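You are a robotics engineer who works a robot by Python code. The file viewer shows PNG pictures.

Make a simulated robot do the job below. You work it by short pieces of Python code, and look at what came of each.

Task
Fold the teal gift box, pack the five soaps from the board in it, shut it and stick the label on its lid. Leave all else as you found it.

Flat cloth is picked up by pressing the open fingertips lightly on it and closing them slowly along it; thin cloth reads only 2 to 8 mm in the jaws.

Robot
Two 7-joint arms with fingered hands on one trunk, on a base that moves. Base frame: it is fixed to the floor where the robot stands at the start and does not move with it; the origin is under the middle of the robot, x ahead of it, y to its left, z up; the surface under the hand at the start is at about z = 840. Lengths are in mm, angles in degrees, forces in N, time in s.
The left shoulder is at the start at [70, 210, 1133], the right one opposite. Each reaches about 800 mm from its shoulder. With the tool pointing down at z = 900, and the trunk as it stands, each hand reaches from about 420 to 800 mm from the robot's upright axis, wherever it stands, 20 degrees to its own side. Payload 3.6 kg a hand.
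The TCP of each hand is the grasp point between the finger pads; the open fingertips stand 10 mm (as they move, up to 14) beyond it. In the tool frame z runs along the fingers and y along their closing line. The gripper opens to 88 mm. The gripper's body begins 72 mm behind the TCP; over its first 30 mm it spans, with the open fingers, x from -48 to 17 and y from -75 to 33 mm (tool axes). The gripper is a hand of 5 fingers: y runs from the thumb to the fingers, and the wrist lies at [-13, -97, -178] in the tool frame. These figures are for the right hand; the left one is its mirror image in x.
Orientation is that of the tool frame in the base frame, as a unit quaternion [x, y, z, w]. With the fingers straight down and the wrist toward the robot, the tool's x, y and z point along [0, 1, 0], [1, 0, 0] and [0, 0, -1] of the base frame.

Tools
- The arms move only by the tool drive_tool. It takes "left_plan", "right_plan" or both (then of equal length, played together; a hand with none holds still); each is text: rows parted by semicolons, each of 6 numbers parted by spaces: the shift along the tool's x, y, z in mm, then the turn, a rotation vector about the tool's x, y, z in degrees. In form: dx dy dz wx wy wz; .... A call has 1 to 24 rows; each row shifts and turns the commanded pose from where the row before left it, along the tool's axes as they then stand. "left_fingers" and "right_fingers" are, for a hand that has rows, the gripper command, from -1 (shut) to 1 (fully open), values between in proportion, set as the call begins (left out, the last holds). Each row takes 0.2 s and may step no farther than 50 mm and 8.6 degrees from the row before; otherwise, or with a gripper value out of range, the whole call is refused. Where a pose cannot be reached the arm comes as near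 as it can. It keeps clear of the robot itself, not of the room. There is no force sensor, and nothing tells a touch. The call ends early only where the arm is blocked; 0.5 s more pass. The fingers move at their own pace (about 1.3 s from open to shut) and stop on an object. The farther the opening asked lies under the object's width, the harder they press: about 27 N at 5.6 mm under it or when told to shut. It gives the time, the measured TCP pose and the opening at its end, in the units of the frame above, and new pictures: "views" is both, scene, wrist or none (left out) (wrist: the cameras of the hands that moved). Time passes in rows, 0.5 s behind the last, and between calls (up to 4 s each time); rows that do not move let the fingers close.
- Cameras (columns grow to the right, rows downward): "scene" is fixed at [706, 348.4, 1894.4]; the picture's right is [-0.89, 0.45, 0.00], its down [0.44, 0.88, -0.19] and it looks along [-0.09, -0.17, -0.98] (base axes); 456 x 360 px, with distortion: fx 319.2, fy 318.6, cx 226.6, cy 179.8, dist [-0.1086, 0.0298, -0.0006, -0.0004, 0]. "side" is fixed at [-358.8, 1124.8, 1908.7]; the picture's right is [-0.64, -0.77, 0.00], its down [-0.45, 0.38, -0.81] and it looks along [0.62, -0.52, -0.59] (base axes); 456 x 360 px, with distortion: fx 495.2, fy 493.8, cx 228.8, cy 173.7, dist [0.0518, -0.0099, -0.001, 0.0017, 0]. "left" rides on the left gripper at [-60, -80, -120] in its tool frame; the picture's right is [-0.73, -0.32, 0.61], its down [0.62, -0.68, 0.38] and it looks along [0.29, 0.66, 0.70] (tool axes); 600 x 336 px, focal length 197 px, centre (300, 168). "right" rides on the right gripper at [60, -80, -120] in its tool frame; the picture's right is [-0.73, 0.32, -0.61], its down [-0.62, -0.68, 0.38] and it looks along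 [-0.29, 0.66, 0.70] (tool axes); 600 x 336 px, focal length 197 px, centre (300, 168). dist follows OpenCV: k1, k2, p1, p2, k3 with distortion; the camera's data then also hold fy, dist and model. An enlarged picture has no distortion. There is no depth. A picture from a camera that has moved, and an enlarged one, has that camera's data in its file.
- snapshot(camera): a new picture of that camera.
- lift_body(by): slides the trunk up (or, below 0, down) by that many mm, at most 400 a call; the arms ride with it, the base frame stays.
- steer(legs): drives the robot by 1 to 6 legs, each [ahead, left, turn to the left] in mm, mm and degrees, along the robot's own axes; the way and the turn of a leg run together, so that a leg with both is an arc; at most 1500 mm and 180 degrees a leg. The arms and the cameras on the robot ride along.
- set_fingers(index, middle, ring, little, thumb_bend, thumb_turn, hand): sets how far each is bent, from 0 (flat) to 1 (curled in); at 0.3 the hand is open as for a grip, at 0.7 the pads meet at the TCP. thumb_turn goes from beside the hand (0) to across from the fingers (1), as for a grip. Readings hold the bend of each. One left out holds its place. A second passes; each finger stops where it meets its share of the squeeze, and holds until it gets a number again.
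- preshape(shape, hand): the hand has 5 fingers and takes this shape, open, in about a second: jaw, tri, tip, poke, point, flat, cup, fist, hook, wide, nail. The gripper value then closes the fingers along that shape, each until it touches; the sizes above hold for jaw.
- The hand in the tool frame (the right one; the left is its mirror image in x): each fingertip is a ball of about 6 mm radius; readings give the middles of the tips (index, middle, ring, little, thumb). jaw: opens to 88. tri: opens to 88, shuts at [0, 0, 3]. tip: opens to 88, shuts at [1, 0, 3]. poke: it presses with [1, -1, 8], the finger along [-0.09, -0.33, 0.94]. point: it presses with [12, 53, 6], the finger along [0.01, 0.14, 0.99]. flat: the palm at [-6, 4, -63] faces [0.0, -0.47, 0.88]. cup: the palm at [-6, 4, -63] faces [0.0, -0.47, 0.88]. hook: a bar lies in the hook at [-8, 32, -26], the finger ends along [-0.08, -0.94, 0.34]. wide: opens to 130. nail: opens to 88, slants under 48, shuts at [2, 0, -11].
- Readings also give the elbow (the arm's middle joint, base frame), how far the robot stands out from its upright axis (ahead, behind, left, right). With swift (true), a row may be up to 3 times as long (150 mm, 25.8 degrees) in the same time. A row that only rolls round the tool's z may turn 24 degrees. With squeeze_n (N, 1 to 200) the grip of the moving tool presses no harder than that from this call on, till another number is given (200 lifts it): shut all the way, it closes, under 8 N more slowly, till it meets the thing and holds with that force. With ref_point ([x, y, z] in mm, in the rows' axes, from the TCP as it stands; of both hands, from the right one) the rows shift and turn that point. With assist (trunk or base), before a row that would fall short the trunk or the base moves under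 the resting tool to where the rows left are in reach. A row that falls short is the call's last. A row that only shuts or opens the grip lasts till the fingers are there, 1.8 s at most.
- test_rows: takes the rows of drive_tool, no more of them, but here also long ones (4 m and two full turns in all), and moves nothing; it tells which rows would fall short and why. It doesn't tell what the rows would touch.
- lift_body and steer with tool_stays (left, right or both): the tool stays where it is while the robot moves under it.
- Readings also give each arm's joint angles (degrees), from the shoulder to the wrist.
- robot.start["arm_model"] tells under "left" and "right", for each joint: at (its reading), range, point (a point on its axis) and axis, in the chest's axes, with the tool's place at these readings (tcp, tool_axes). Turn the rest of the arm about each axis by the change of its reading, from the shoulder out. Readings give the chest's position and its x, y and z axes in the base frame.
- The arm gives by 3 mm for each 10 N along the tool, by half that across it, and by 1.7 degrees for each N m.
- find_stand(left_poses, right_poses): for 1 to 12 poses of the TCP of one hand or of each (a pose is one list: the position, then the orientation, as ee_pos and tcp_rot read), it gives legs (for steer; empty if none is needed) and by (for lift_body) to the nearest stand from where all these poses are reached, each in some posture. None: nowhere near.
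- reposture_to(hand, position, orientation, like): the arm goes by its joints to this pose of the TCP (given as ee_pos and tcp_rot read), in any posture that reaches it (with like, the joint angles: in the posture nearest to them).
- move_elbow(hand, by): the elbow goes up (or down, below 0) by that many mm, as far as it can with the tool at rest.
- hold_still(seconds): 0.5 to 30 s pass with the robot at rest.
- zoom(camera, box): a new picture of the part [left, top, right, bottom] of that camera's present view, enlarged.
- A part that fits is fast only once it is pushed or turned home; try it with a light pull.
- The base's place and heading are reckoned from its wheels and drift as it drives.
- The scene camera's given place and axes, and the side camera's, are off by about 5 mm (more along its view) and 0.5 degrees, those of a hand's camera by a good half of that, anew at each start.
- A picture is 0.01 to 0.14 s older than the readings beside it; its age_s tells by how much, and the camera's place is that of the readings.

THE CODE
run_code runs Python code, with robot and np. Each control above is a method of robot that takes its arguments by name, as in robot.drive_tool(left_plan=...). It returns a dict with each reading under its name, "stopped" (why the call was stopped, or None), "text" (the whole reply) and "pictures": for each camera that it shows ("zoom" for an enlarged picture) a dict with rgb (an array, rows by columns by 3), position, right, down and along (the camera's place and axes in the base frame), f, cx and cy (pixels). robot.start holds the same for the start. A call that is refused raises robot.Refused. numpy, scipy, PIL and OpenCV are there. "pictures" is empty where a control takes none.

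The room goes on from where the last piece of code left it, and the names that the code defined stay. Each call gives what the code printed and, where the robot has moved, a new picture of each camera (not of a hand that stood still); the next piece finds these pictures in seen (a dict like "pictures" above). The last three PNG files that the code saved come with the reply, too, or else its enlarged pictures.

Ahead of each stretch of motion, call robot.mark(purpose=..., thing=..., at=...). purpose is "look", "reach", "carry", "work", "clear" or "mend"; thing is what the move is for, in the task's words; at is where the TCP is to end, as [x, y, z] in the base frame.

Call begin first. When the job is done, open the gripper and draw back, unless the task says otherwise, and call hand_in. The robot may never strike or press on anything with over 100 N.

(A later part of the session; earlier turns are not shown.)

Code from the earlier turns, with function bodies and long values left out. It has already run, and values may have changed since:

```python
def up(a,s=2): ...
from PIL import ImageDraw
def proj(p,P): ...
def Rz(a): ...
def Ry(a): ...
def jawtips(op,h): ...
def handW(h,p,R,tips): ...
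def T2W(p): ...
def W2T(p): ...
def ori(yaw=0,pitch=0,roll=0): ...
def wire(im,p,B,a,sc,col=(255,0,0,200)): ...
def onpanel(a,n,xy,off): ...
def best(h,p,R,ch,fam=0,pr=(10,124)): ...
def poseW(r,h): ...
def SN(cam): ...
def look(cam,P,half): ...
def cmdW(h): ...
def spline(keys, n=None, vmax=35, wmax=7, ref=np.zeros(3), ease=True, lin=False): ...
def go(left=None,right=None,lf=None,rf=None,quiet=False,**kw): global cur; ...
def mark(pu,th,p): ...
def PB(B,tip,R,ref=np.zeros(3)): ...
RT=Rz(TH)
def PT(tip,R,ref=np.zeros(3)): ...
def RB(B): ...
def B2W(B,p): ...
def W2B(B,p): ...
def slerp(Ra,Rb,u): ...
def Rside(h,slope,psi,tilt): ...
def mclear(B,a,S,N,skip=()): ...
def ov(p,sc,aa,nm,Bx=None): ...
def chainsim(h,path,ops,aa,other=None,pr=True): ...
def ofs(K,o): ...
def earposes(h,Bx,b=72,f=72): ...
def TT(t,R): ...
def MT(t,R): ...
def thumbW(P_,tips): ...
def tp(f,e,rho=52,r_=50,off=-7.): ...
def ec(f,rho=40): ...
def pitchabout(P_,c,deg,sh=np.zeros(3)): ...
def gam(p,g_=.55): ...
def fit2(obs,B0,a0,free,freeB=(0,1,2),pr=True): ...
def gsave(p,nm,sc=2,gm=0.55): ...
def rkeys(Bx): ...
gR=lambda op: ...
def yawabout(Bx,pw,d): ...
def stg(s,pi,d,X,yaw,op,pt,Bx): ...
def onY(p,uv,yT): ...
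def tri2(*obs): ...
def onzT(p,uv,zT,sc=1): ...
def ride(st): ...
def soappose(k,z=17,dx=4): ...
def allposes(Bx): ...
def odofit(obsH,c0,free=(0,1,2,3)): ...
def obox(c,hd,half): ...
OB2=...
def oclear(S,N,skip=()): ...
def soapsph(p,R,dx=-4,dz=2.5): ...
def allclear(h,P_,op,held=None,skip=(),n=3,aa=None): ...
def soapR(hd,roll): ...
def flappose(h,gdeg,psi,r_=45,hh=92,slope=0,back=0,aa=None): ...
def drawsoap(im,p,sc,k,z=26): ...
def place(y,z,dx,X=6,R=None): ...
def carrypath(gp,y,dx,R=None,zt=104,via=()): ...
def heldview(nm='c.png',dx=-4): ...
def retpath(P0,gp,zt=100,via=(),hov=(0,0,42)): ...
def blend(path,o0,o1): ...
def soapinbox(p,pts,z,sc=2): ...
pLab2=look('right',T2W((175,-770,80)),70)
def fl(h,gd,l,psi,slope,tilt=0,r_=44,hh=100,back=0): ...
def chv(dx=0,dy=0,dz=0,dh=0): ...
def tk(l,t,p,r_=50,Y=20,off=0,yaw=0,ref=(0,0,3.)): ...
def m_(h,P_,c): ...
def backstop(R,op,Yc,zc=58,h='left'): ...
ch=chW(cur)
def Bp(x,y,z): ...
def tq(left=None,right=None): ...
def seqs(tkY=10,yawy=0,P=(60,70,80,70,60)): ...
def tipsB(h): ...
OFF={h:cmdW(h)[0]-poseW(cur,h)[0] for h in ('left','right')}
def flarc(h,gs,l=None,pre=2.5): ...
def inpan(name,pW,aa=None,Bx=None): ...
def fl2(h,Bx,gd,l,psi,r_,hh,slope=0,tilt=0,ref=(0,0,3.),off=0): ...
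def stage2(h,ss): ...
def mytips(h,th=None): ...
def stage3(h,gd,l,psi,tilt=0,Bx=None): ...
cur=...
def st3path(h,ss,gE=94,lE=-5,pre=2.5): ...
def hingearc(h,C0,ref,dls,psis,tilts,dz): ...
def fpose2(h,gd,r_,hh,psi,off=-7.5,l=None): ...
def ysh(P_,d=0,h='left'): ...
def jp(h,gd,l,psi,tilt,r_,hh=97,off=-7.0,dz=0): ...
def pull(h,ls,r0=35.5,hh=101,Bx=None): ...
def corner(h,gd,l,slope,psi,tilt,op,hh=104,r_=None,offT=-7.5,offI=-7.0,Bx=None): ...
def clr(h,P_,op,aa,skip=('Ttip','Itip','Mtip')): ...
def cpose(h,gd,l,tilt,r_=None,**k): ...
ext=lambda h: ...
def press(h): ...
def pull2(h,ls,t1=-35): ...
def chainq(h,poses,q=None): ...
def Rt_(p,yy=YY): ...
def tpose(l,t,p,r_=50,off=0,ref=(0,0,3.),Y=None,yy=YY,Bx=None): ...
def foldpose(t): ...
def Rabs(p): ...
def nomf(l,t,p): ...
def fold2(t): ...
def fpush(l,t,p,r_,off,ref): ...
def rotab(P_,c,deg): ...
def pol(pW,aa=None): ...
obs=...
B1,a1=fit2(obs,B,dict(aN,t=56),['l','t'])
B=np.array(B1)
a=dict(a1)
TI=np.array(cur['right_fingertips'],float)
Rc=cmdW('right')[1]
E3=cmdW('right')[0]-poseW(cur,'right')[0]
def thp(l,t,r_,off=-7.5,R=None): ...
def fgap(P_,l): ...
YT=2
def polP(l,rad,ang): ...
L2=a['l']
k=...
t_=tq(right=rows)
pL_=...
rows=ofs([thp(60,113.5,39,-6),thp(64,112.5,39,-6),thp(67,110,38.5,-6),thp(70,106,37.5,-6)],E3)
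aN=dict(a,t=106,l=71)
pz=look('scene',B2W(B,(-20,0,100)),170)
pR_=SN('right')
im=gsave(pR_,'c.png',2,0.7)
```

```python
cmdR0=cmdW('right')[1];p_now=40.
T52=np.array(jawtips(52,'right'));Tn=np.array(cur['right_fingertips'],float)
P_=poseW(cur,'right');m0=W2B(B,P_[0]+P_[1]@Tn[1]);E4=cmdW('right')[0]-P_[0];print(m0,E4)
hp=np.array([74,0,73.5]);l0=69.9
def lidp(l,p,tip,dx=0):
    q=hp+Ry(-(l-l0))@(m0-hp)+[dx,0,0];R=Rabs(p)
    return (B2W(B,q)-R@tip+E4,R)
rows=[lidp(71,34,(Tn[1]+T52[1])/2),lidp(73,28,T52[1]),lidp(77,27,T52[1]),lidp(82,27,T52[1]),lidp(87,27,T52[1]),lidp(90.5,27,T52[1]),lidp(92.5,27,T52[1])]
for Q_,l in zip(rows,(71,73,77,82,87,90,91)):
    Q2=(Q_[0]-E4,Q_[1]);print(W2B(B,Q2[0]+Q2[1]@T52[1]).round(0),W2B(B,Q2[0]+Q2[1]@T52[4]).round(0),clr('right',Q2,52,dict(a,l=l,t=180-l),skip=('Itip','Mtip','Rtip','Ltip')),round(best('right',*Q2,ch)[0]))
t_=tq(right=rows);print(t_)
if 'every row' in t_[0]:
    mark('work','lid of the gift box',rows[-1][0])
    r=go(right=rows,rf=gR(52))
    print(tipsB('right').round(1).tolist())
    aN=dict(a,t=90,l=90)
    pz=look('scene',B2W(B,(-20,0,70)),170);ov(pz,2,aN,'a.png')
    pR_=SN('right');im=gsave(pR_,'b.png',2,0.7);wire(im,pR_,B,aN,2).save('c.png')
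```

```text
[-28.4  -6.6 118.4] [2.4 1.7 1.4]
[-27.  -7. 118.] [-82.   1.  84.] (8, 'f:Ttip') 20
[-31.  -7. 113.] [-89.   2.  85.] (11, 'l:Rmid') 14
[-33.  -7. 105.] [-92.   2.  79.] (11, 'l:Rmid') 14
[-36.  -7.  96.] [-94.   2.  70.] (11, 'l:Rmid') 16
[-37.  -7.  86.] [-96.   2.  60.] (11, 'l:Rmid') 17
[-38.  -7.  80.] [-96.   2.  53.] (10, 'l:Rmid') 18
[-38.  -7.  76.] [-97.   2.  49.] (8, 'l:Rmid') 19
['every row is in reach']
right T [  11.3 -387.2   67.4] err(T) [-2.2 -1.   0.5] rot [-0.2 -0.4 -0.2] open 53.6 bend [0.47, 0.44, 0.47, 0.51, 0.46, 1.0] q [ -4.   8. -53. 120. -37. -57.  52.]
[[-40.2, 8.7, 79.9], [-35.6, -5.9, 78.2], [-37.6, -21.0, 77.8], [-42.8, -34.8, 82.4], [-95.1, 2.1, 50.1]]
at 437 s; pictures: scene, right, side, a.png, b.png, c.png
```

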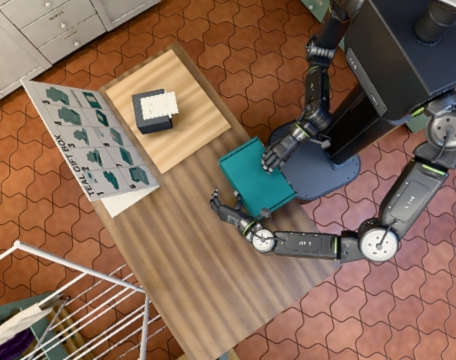

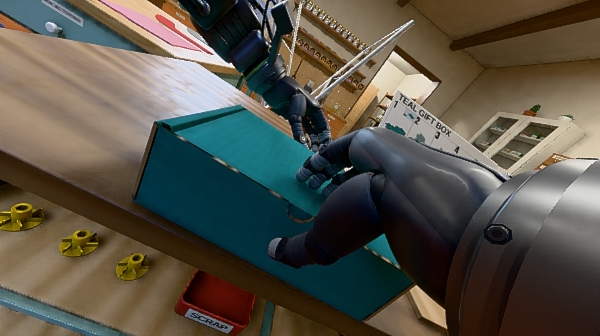

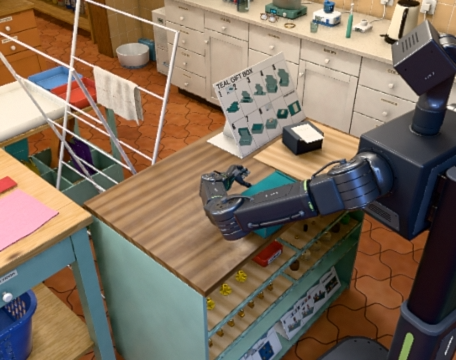

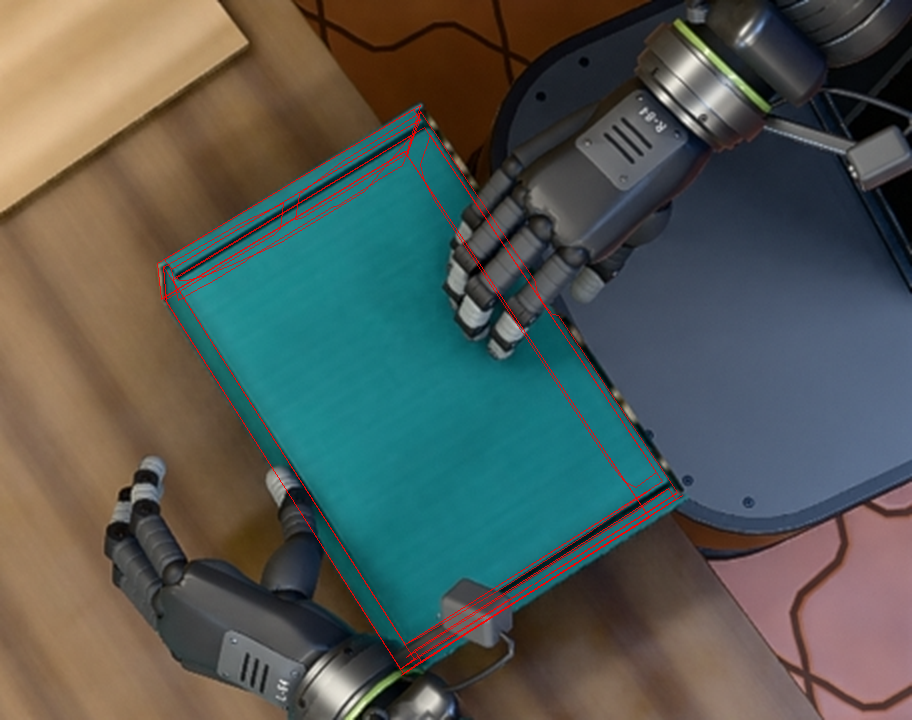

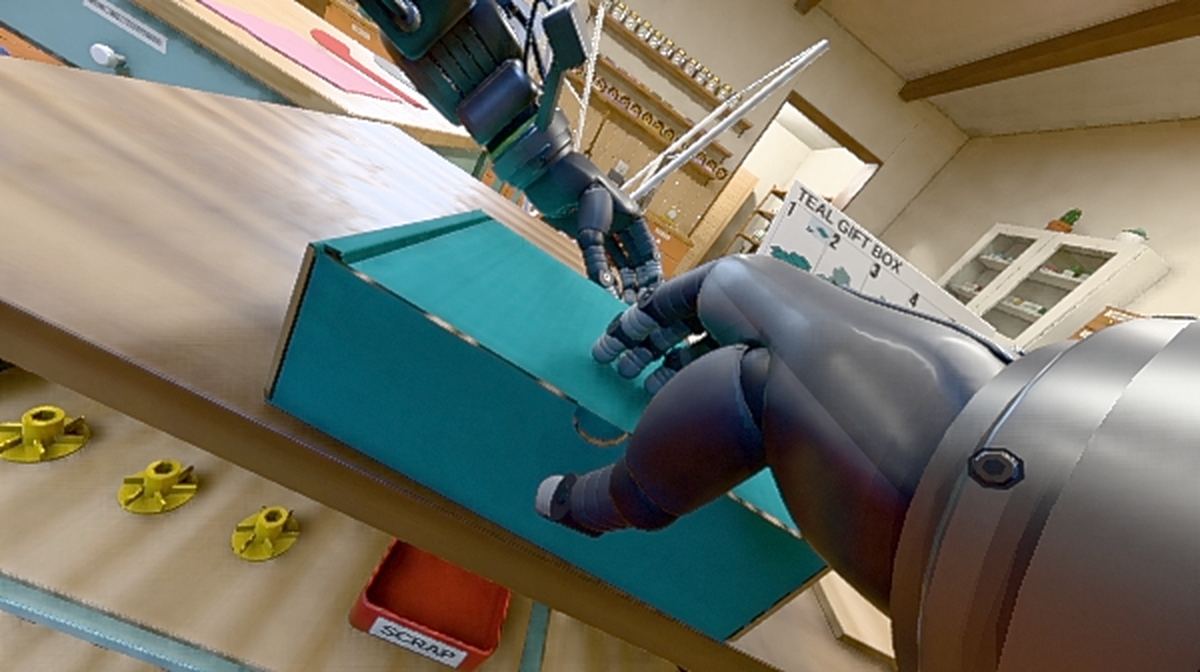

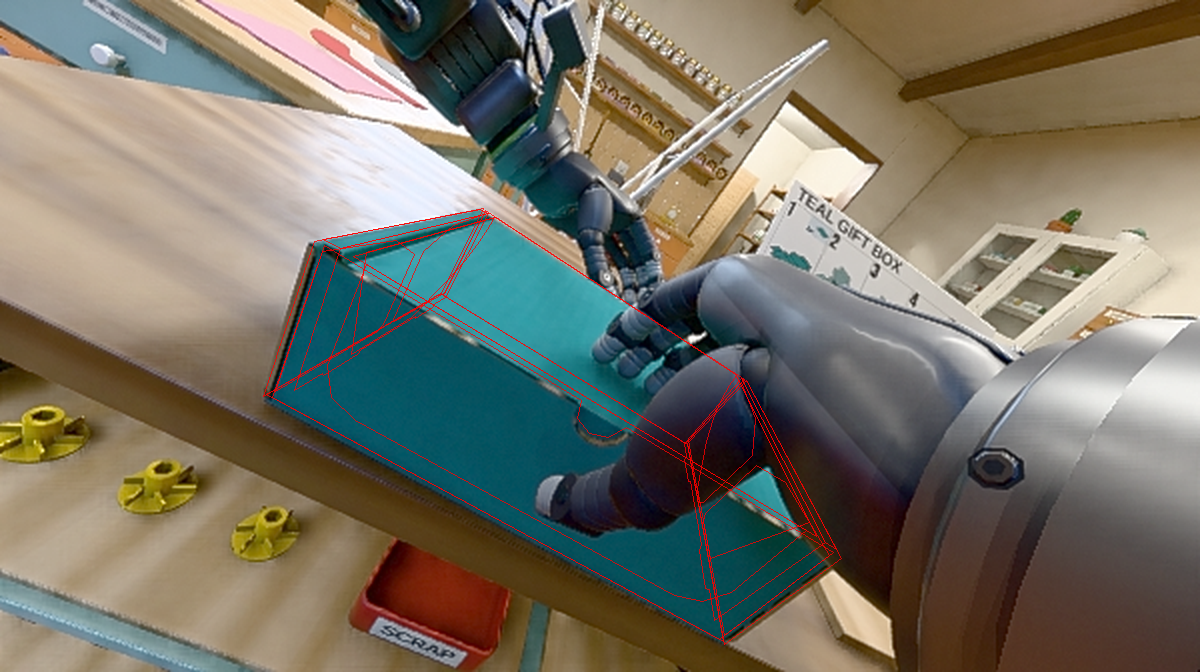

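```python
a=dict(a,l=91,t=89,gl=89,gr=89)
Lc=T2W((195,-765,82))
q1=look('scene',Lc,95);up(q1['rgb'],2).save('a.png')
q2=look('side',Lc,95);gsave(q2,'b.png',2,0.7)
gsave(pLab2,'c.png',2,0.7)
for yy in (0,10,20):
    for p in (80,88):
        pick=(T2W((163,-751,82)),PT((0,0,0),ori(-22,p,0)@Ry(yy))[1])
        pre=(pick[0]-45*pick[1][:,2],pick[1])
        out=[round(best('right',*pick,ch)[0]),round(best('right',*pre,ch)[0])]
        for dx in (0,30):
            lay=PB(B,(-45+dx,0,93),ori(0,p,0)@Ry(yy));out.append(round(best('right',*lay,ch)[0]))
        print(yy,p,out)
```

```text
0 80 [29, 33, 14, 18]
0 88 [20, 23, 9, 12]
10 80 [22, 26, 25, 28]
10 88 [14, 17, 19, 21]
20 80 [11, 15, 33, 33]
20 88 [6, 8, 23, 24]
at 437 s; pictures: a.png, b.png, c.png
```

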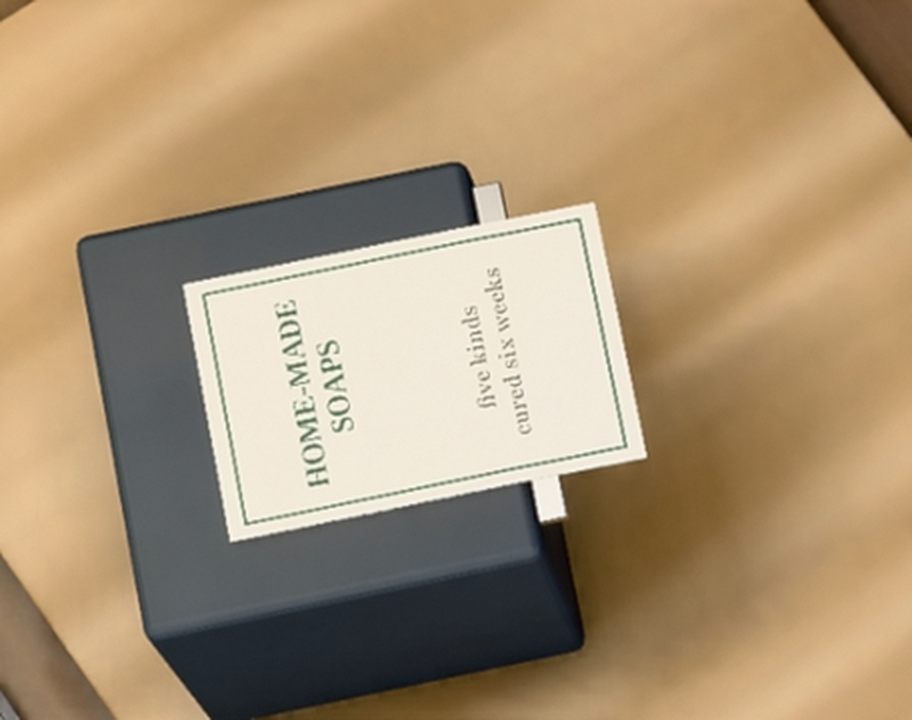

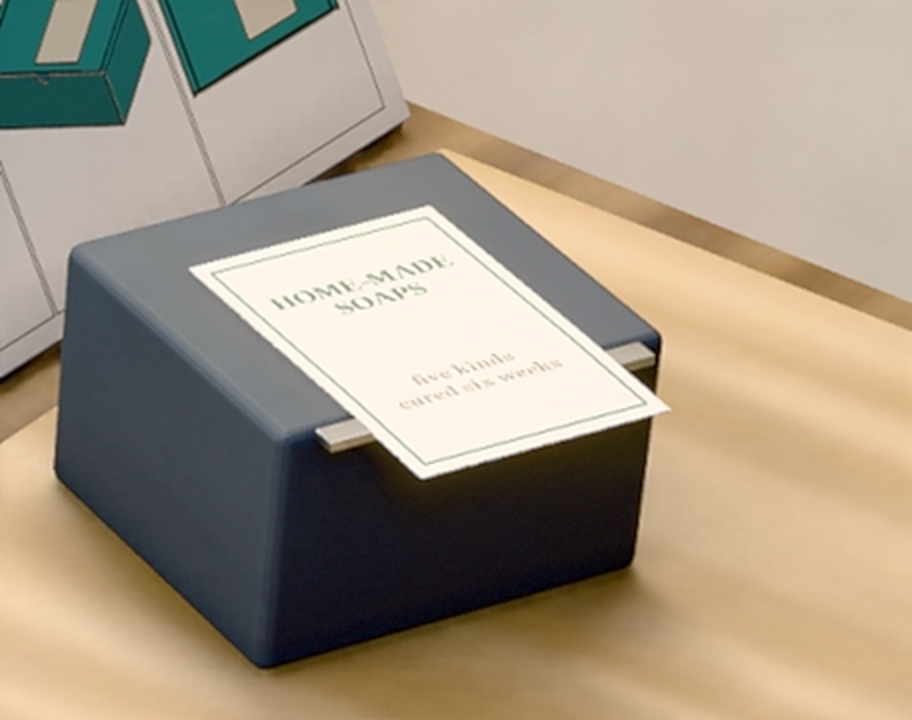

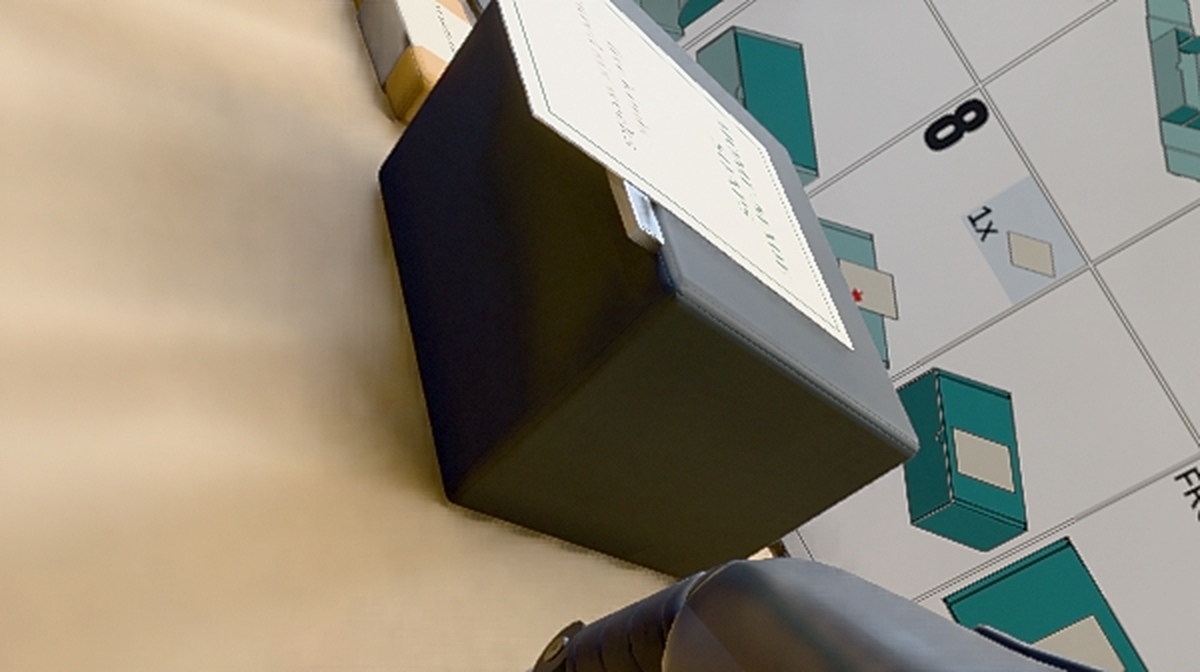

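```python
LC={}
for k,u,v in (('FR',(183,283),(432,205)),('FL',(230,542),(189,269)),('NR',(595,202),(670,411)),('NL',(647,457),(419,479)),('barL',(566,518),(331,442)),('barR',(499,182),(657,354))):
    t_=tri2((q1,2,u),(q2,2,v));LC[k]=W2T(t_[0]);print(k,LC[k].round(1),t_[1])
t_=tri2((q1,2,(595,202)),(pLab2,2,(533,117)));print(W2T(t_[0]).round(1),t_[1])
t_=tri2((q1,2,(183,283)),(pLab2,2,(853,349)));print(W2T(t_[0]).round(1),t_[1])
nm=(LC['NR']+LC['NL'])/2;fm=(LC['FR']+LC['FL'])/2;uL=(fm-nm);Llen=np.linalg.norm(uL);uL/=Llen;hdL=np.degrees(np.arctan2(uL[1],uL[0]))
print(nm,Llen,hdL,np.linalg.norm(LC['NR']-LC['NL']),(LC['barL']-nm)@uL,(LC['barR']-nm)@uL)
for k in ('violet','mint','rosehip','sage','marigold'): OB2.pop(k,None)
for yy in (0,10,20):
    for p in (60,65,70):
        pick=PT(nm+15*uL,ori(hdL,p,0)@Ry(yy),np.array([0,0,3.]))
        lay=PB(B,(-45+30,0,93),ori(0,80,0)@Ry(yy))
        print(yy,p,[(round(c[0]),c[1]) for c in allclear('right',pick,30,n=4)],round(best('right',*pick,ch)[0]),round(best('right',*lay,ch)[0]))
```

```text
FR [ 245.  -827.3   83. ] [0.6, 0.6]
FL [ 273.8 -756.1   82.7] [0.5, 0.5]
NR [ 138.9 -783.9   81.7] [1.1, 1.1]
NL [ 167.7 -712.7   81.9] [1.1, 1.1]
barL [ 194.9 -710.9   82.2] [0.3, 0.3]
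barR [ 157.2 -804.2   82. ] [0.5, 0.5]
[ 137.9 -784.2   82. ] [0.6, 0.6]
[ 244.4 -826.4   84. ] [0.8, 0.8]
[ 153.3 -748.3   81.8] 114.6410109920796 -22.2527237589123 76.796840479519 24.299811870407613 24.796471352094283
0 60 [(6, 'label:Tmid'), (11, 'bar:Itip'), (15, 'dispenser:Mtip'), (37, 'table:wrist')] 45 18
0 65 [(8, 'label:Tmid'), (12, 'bar:Itip'), (17, 'dispenser:Itip'), (20, 'table:wrist')] 44 18
0 70 [(3, 'table:wrist'), (9, 'label:Tmid'), (12, 'bar:Itip'), (18, 'dispenser:Itip')] 42 18
10 60 [(6, 'label:Tmid'), (10, 'bar:Mtip'), (14, 'dispenser:Mtip'), (37, 'table:wrist')] 52 28
10 65 [(8, 'label:Tmid'), (11, 'bar:Mtip'), (16, 'dispenser:Mtip'), (21, 'table:wrist')] 41 28
10 70 [(5, 'table:wrist'), (9, 'label:Tmid'), (12, 'bar:Mtip'), (17, 'dispenser:Mtip')] 34 28
20 60 [(6, 'label:Tmid'), (9, 'bar:Rtip'), (12, 'dispenser:Rtip'), (34, 'table:wrist')] 28 33
20 65 [(7, 'label:Tmid'), (10, 'bar:Rtip'), (13, 'dispenser:Rtip'), (18, 'table:wrist')] 21 33
20 70 [(3, 'table:wrist'), (8, 'label:Tmid'), (11, 'bar:Rtip'), (15, 'dispenser:Rtip')] 17 33
at 437 s; pictures: none, as the robot has not moved
```

```python
TL=np.array(cur['left_fingertips'],float)
c0=cmdW('left');RhL=PB(B,(0,0,0),Rside('left',40,-30,-32))[1]
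def lthumb(q,R=None,Bx=None):
    R=RhL if R is None else R;return (B2W(B if Bx is None else Bx,q)-R@TL[4],R)
pL=[lthumb((104,4,84),slerp(c0[1],RhL,0.1)),lthumb((120,14,106),slerp(c0[1],RhL,0.3)),lthumb((120,34,122),slerp(c0[1],RhL,0.55)),lthumb((104,56,128),slerp(c0[1],RhL,0.8)),lthumb((82,74,128))]
c0=cmdW('right');dB=lambda v:RB(B)@np.array(v,float)
pR=[(c0[0]+dB(v),c0[1]) for v in ((3,0,7),(12,0,7),(24,0,7),(35,0,7),(43,0,7))]
for P_,dx in zip(pL,(0,0,12,23,31)):
    Bx=B.copy();Bx[:2]+=Rz(B[2])[:2,0]*dx;S,N=handW('left',*P_,TL);print([(round(c[0]),c[1]) for c in sorted(mclear(Bx,a,S,list(N)))[:2]],round(best('left',*P_,ch)[0]))
t_=tq(left=pL,right=pR);print(t_)
if 'every row' in t_[0]:
    mark('work','gift box',pR[-1][0])
    r=go(left=pL,right=pR)
    Bn=B.copy();Bn[:2]+=Rz(B[2])[:2,0]*30
    pz=look('scene',B2W(Bn,(0,0,70)),170);ov(pz,2,a,'a.png',Bn)
    pR_=SN('right');im=gsave(pR_,'b.png',2,0.7)
    pL_=SN('left');ov(pL_,2,a,'c.png',Bn)
```

```text
[(23, 'b:Ttip'), (23, 'l:Ttip')] 37
[(48, 'b:Ttip'), (48, 'l:Ttip')] 39
[(51, 'b:Ttip'), (51, 'l:Ttip')] 43
[(46, 'b:Ttip'), (46, 'l:Ttip')] 47
[(46, 'l:Ttip'), (51, 'b:Ttip')] 49
['every row is in reach']
left T [ 187.7 -334.8  144.6] err(T) [2.1 1.  0.1] rot [0.5 0.1 0. ] open 48.5 bend [0.48, 0.49, 0.48, 0.48, 0.48, 1.0] q [ 54.  59. -73.  96. -42.  18. 138.]
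right T [  55.  -388.3   73.5] err(T) [-1.6 -0.3 -0.4] rot [-0.  -0.2 -0.1] open 52.4 bend [0.47, 0.46, 0.47, 0.46, 0.46, 0.99] q [  3.   5. -51. 115. -31. -58.  51.]
at 438 s; pictures: scene, right, left, side, a.png, b.png, c.png
```

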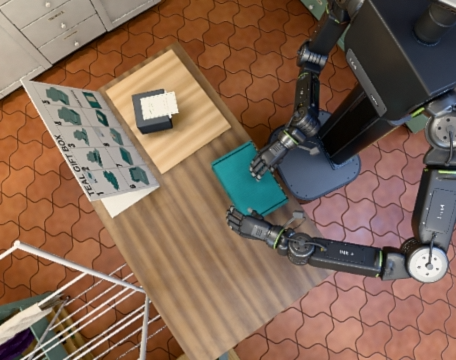

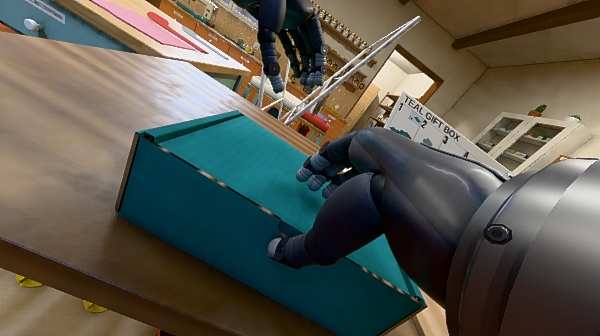

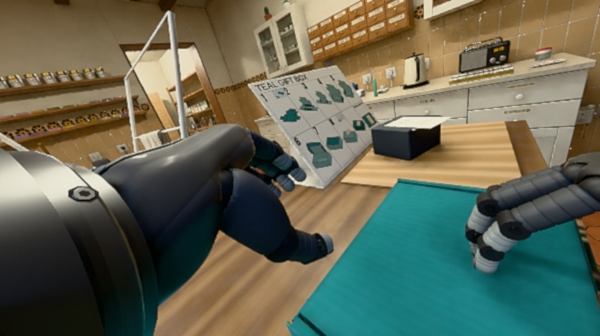

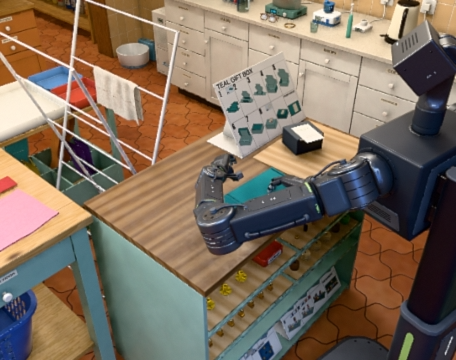

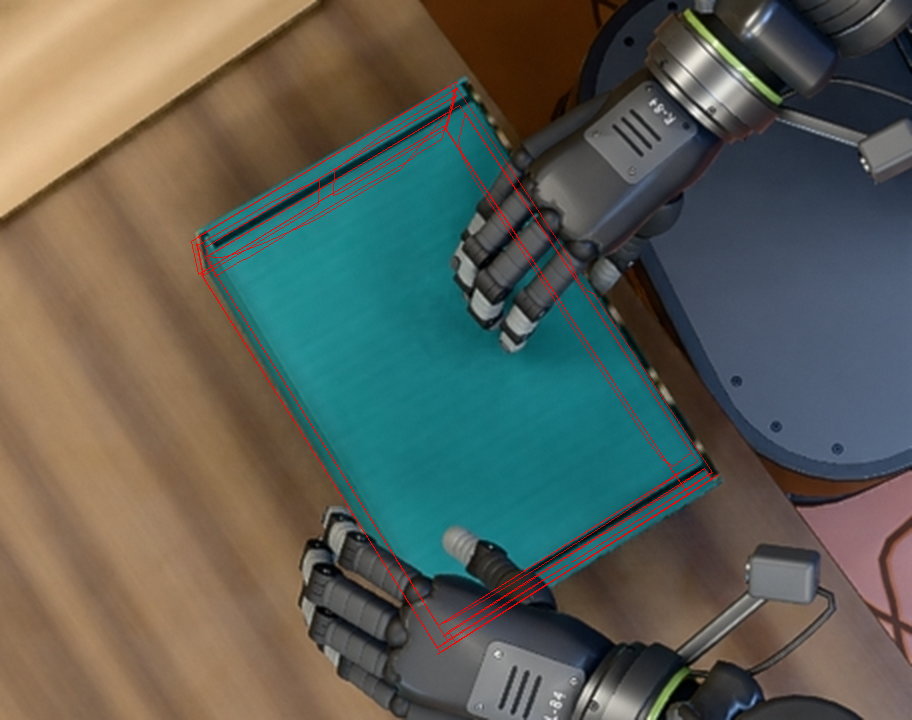

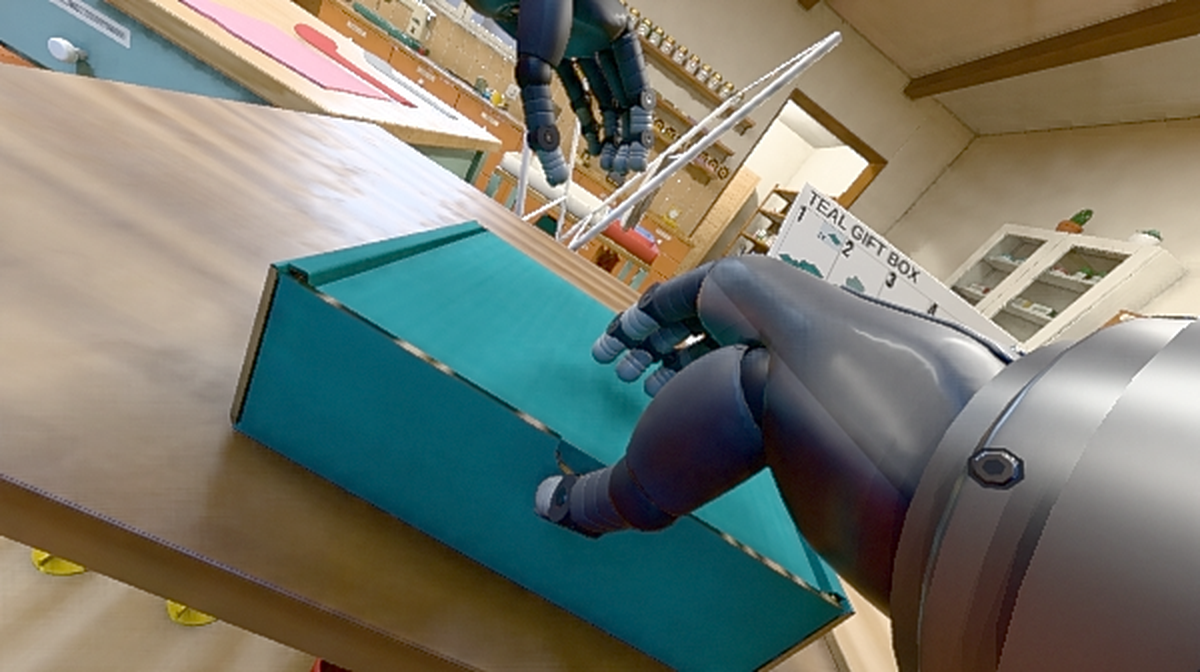

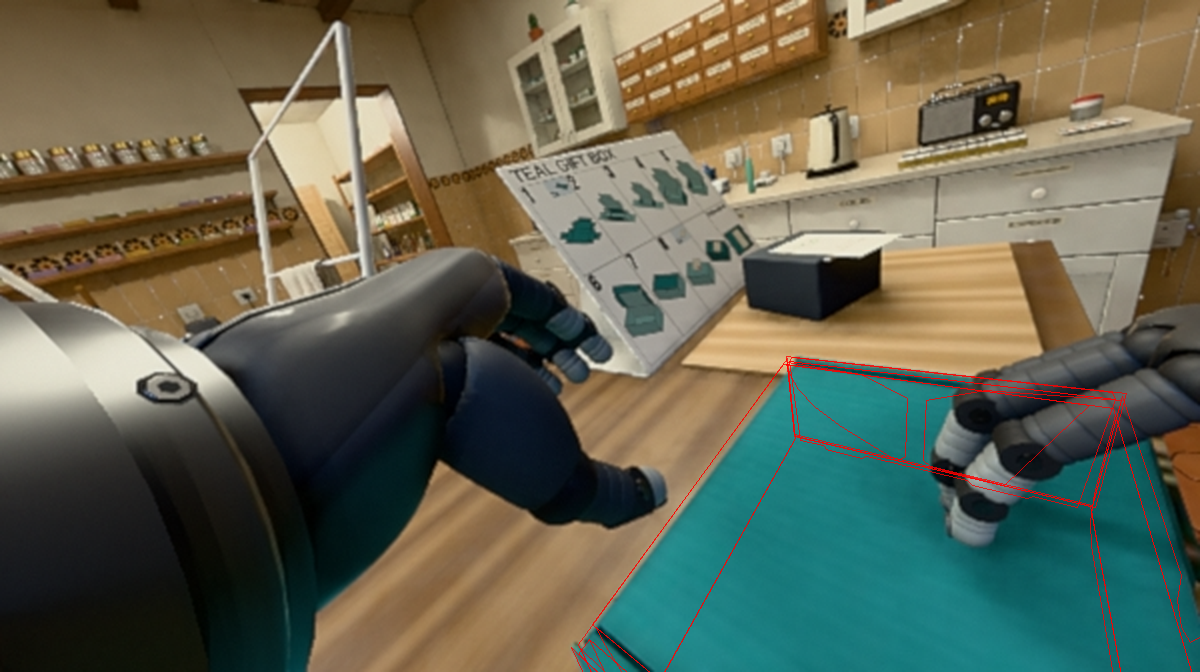

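```python
B=Bn.copy();B[:2]-=Rz(B[2])[:2,0]*4
YYL=10;PL_=66
uLW=RT@np.array([uL[0],uL[1],0.])
pick=PT(nm+15.5*uL+[0,0,0.3],ori(hdL,PL_,0)@Ry(YYL),np.array([0,0,3.]))
pre=(pick[0]-30*uLW+[0,0,2],pick[1])
c0=cmdW('right');bT=W2T(c0[0])
keys=[c0,(T2W(bT+[-14,-4,22]),slerp(c0[1],pre[1],0.05)),(T2W((38,-470,118)),slerp(c0[1],pre[1],0.3)),(T2W((62,-620,112)),slerp(c0[1],pre[1],0.72)),(T2W((100,-715,94)),slerp(c0[1],pre[1],0.97)),pre]
path=spline(keys,vmax=42,wmax=7);print(len(path))
for i,P_ in enumerate(path): print('  ',W2T(P_[0]).round(0),[(round(c[0]),)+tuple(c[1:]) for c in allclear('right',P_,max(32,52-5*i),None,n=2)],round(best('right',*P_,ch)[0]))
lay=PB(B,(-42,0,93),ori(0,80,0)@Ry(YYL))
t_=tq(right=path+[pick,(pick[0]+[0,0,60],pick[1]),(lay[0]+[0,0,50],lay[1]),lay]);print(t_)
if 'every row' in t_[0]:
    mark('reach','label',pick[0])
    r=go(right=blend(path,0*OFF['right'],OFF['right']),rf=gR(32))
    pR_=SN('right');im=gsave(pR_,'c.png',2,0.8)
    dr=ImageDraw.Draw(im);dr.line([tuple(u) for u in proj(pR_,[T2W(LC[k]) for k in ('NL','NR','FR','FL','NL')])*2],fill=(255,0,0));im.save('c.png')
    pz=look('scene',B2W(B,(0,0,70)),150);ov(pz,2,a,'a.png')
    pz2=look('side',B2W(B,(0,0,60)),170);ov(pz2,2,a,'b.png')
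```

```text
10
   [  42. -395.   99.] [(11, 'f:Ttip'), (14, 'l:Ttip')] 17
   [  40. -430.  113.] [(17, 'f:Ttip'), (20, 'l:Ttip')] 19
   [  38. -477.  118.] [(19, 'f:Ttip'), (22, 'l:Ttip')] 16
   [  41. -521.  117.] [(20, 'sr:Ttip'), (20, 'pr:Ttip')] 16
   [  49. -567.  115.] [(56, 'pr:Ttip'), (56, 'sr:Ttip')] 18
   [  60. -612.  113.] [(79, 'board:Ttip'), (86, 'table:Ttip')] 22
   [  72. -656.  107.] [(73, 'board:Ttip'), (80, 'table:Ttip')] 28
   [  87. -696.   99.] [(64, 'board:Ttip'), (68, 'label:Mtip')] 36
   [ 109. -724.   92.] [(39, 'label:Mtip'), (55, 'table:cam')] 43
   [ 137. -742.   85.] [(14, 'label:Mtip'), (26, 'bar:Mtip')] 42
['every row is in reach']
right T [ 136.8 -741.1   85.6] err(T) [-1.9  0.4 -1.3] rot [-0.1  0.  -0.2] open 30.9 bend [0.56, 0.55, 0.55, 0.56, 0.56, 1.0] q [   1.   28.  -23.   93. -102.  -33.  131.]
at 442 s; pictures: scene, right, side, c.png, a.png, b.png
```

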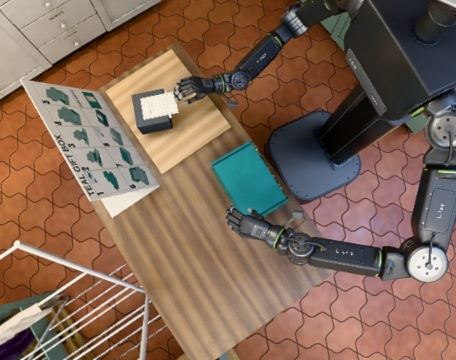

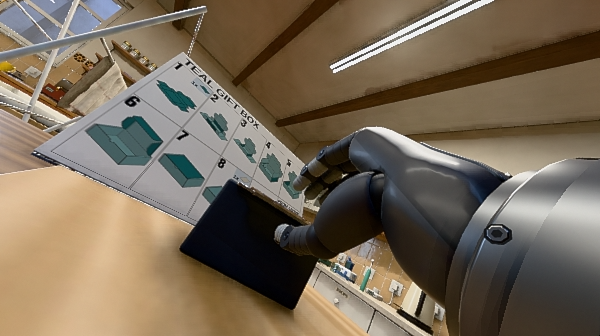

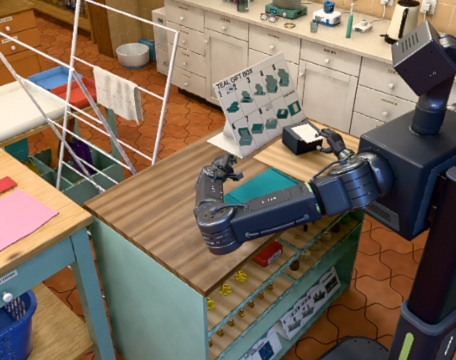

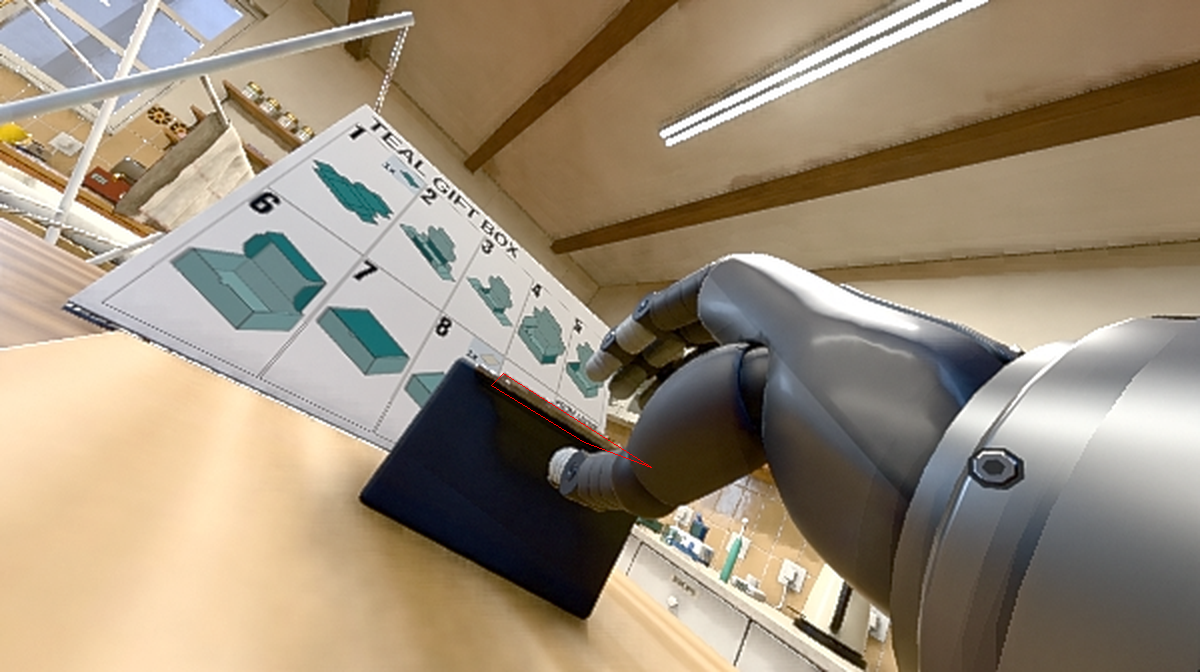

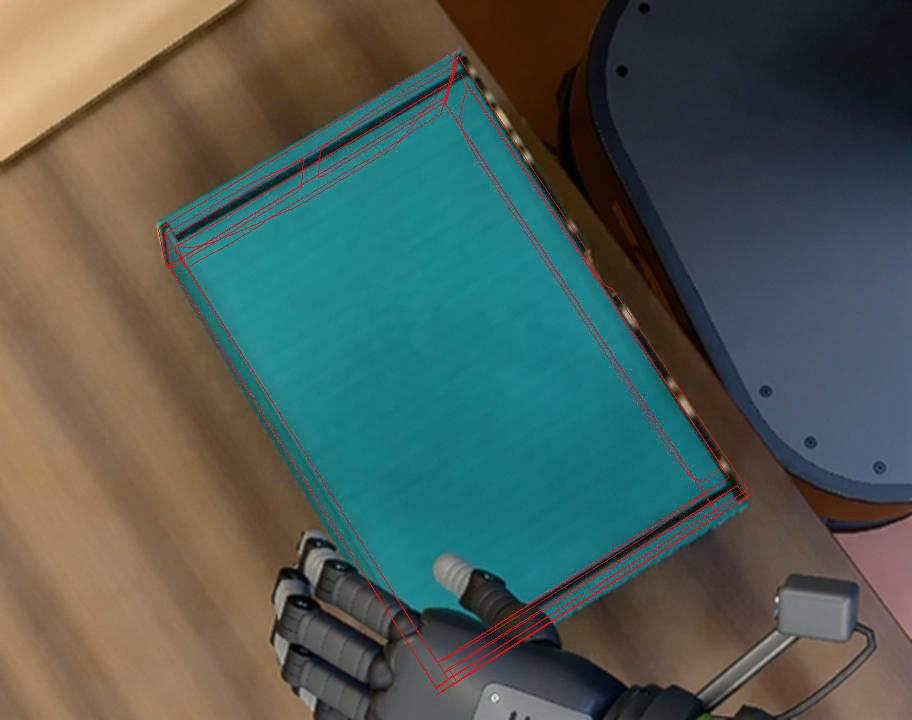

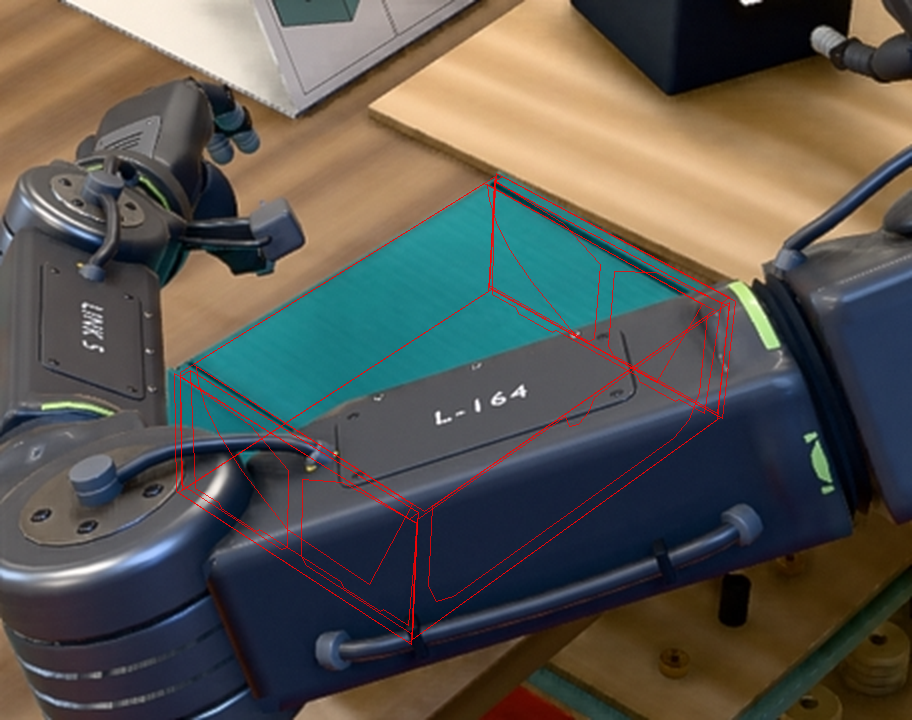

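```python
zp=look('right',T2W(nm),60);im=gsave(zp,'c.png',2,0.7)
dr=ImageDraw.Draw(im);dr.line([tuple(u) for u in proj(zp,[T2W(LC[k]) for k in ('NL','NR','FR','FL','NL')])*2],fill=(255,0,0));im.save('c.png')
obs=[(pz,2,'sr',(75.5,-185.5,-1.5),(156,226)),(pz,2,'sr',(-75.5,-185.5,-1.5),(461,48)),(pz,2,'sl',(-75.5,185.5,-1.5),(748,505)),(pz2,2,'sr',(75.5,-185.5,-1.5),(497,174)),(pz2,2,'sl',(75.5,185.5,-1.5),(169,371))]
B1,a1=fit2(obs,B,a,[]);B=np.array(B1);ov(pz,2,a,'a.png')
q3=look('scene',T2W(nm),90);im=up(q3['rgb'],2);dr=ImageDraw.Draw(im)
P_=poseW(cur,'right')
for t_ in cur['right_fingertips']:
    u=proj(q3,[P_[0]+P_[1]@np.array(t_)])[0]*2;dr.ellipse([u[0]-4,u[1]-4,u[0]+4,u[1]+4],outline=(255,0,0))
im.save('b.png')
```

```text
B [ 107.4 -392.4   -3.4] {} res mm [0.3 1.4 1.2 1.5 0.5]
at 442 s; pictures: c.png, a.png, b.png
```

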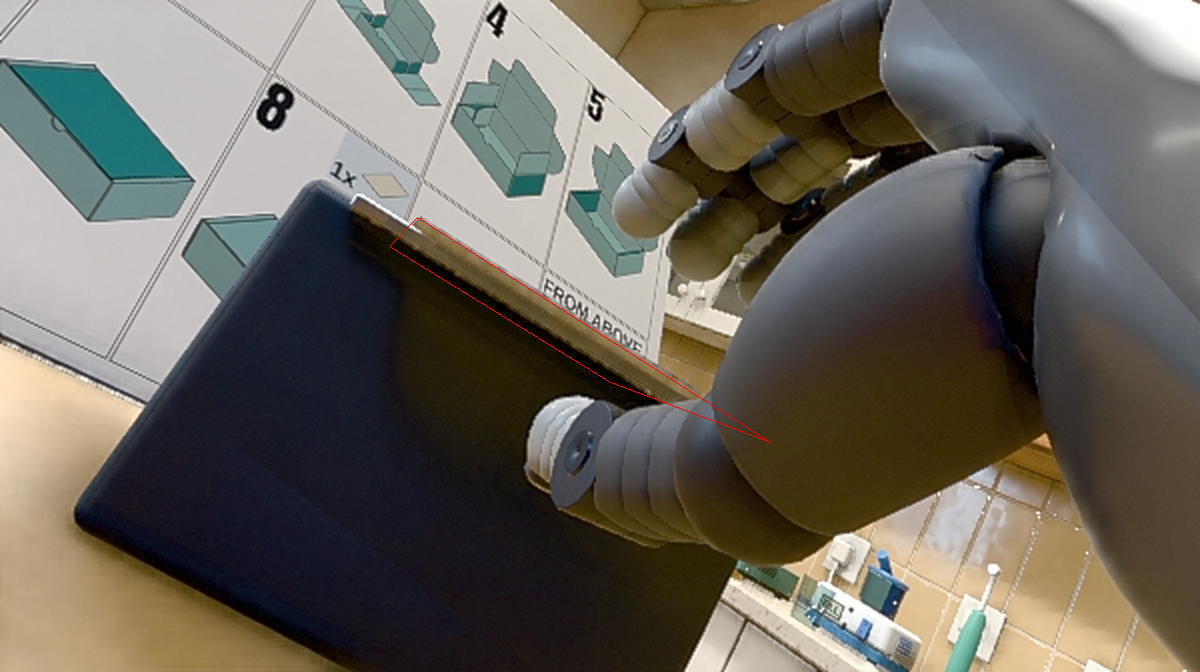

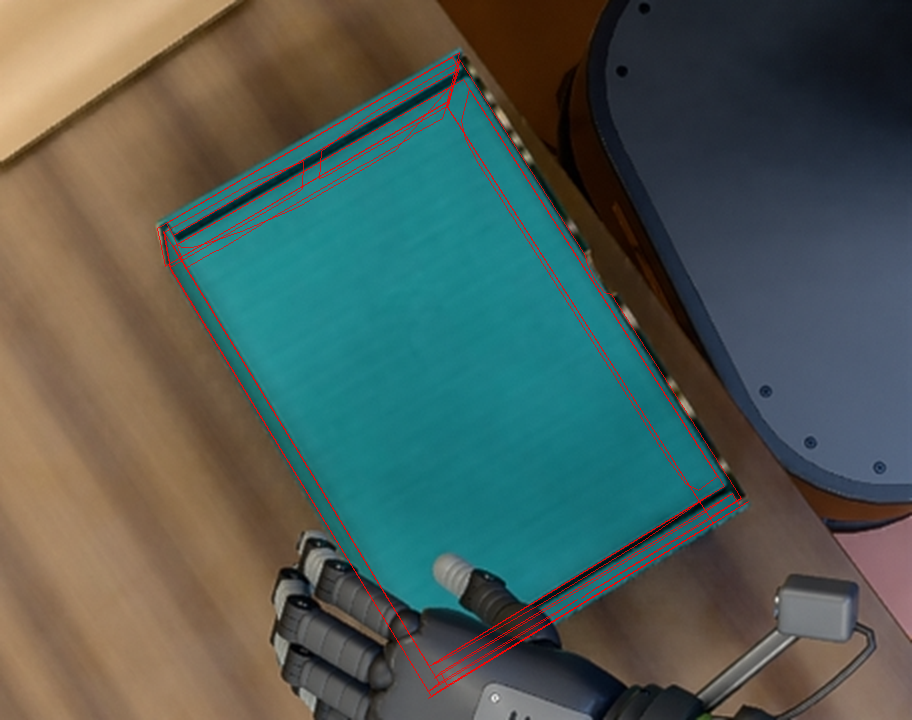

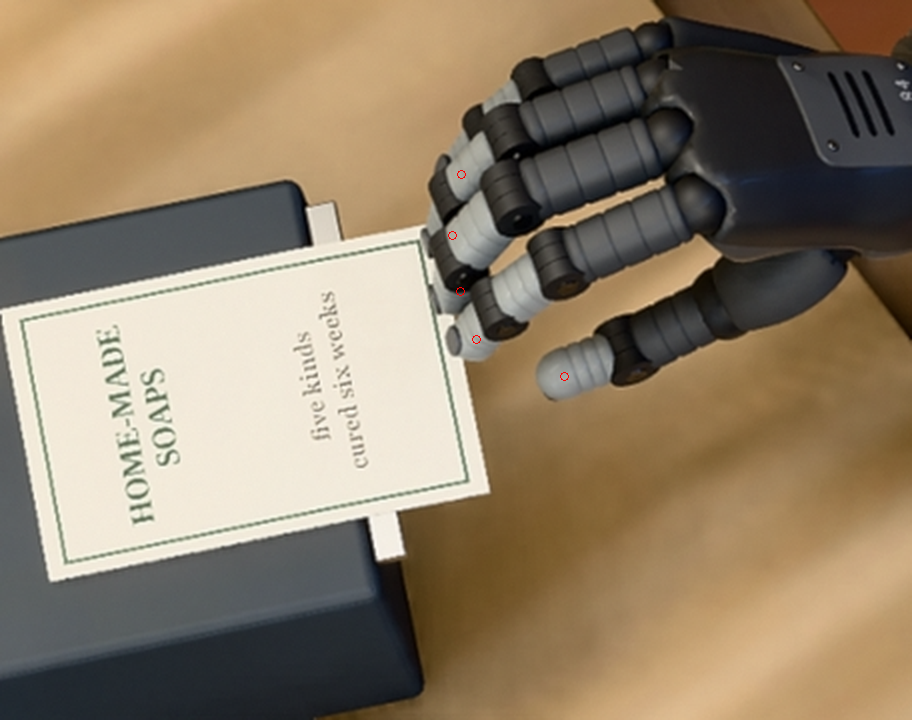

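```python
E5=cmdW('right')[0]-poseW(cur,'right')[0]
rows=ofs([(pick[0]-13*uLW+[0,0,0.8],pick[1]),pick],E5)
r=go(right=rows)
print(W2T(poseW(cur,'right')[0]),W2T(pick[0]))
r=go(right=[cmdW('right')],rf=-1,squeeze_n=14)
print(np.round(cur['right_fingertips']).tolist())
q3=look('scene',T2W(nm+40*uL),100);im=up(q3['rgb'],2);dr=ImageDraw.Draw(im);dr.line([tuple(u) for u in proj(q3,[T2W(LC[k]) for k in ('NL','NR','FR','FL','NL')])*2],fill=(255,0,0));im.save('a.png')
q4=look('side',T2W(nm+40*uL),100);im=up(q4['rgb'],2);dr=ImageDraw.Draw(im);dr.line([tuple(u) for u in proj(q4,[T2W(LC[k]) for k in ('NL','NR','FR','FL','NL')])*2],fill=(255,0,0));im.save('b.png')
pR_=SN('right');im=gsave(pR_,'c.png',2,0.8)
```

```text
right T [ 165.7 -754.9   82.6] err(T) [-1.2 -0.9 -2.2] rot [-0.1  0.  -0.2] open 30.9 bend [0.56, 0.55, 0.55, 0.56, 0.56, 1.0] q [   7.   28.  -25.   86. -103.  -32.  135.]
[ 165.7 -754.9   82.6] [ 165.  -753.6   83.4]
right T [ 165.8 -755.6   85.6] err(T) [-1.1 -1.5  0.8] rot [-0.3 -0.4 -0.2] open 0.3 bend [0.7, 0.7, 0.7, 0.72, 0.69, 1.0] q [   7.   28.  -25.   86. -103.  -32.  135.]
[[3.0, 1.0, 4.0], [-9.0, 5.0, 3.0], [-23.0, 3.0, 2.0], [-36.0, 1.0, -10.0], [0.0, -7.0, 2.0]]
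at 445 s; pictures: scene, right, side, a.png, b.png, c.png
```

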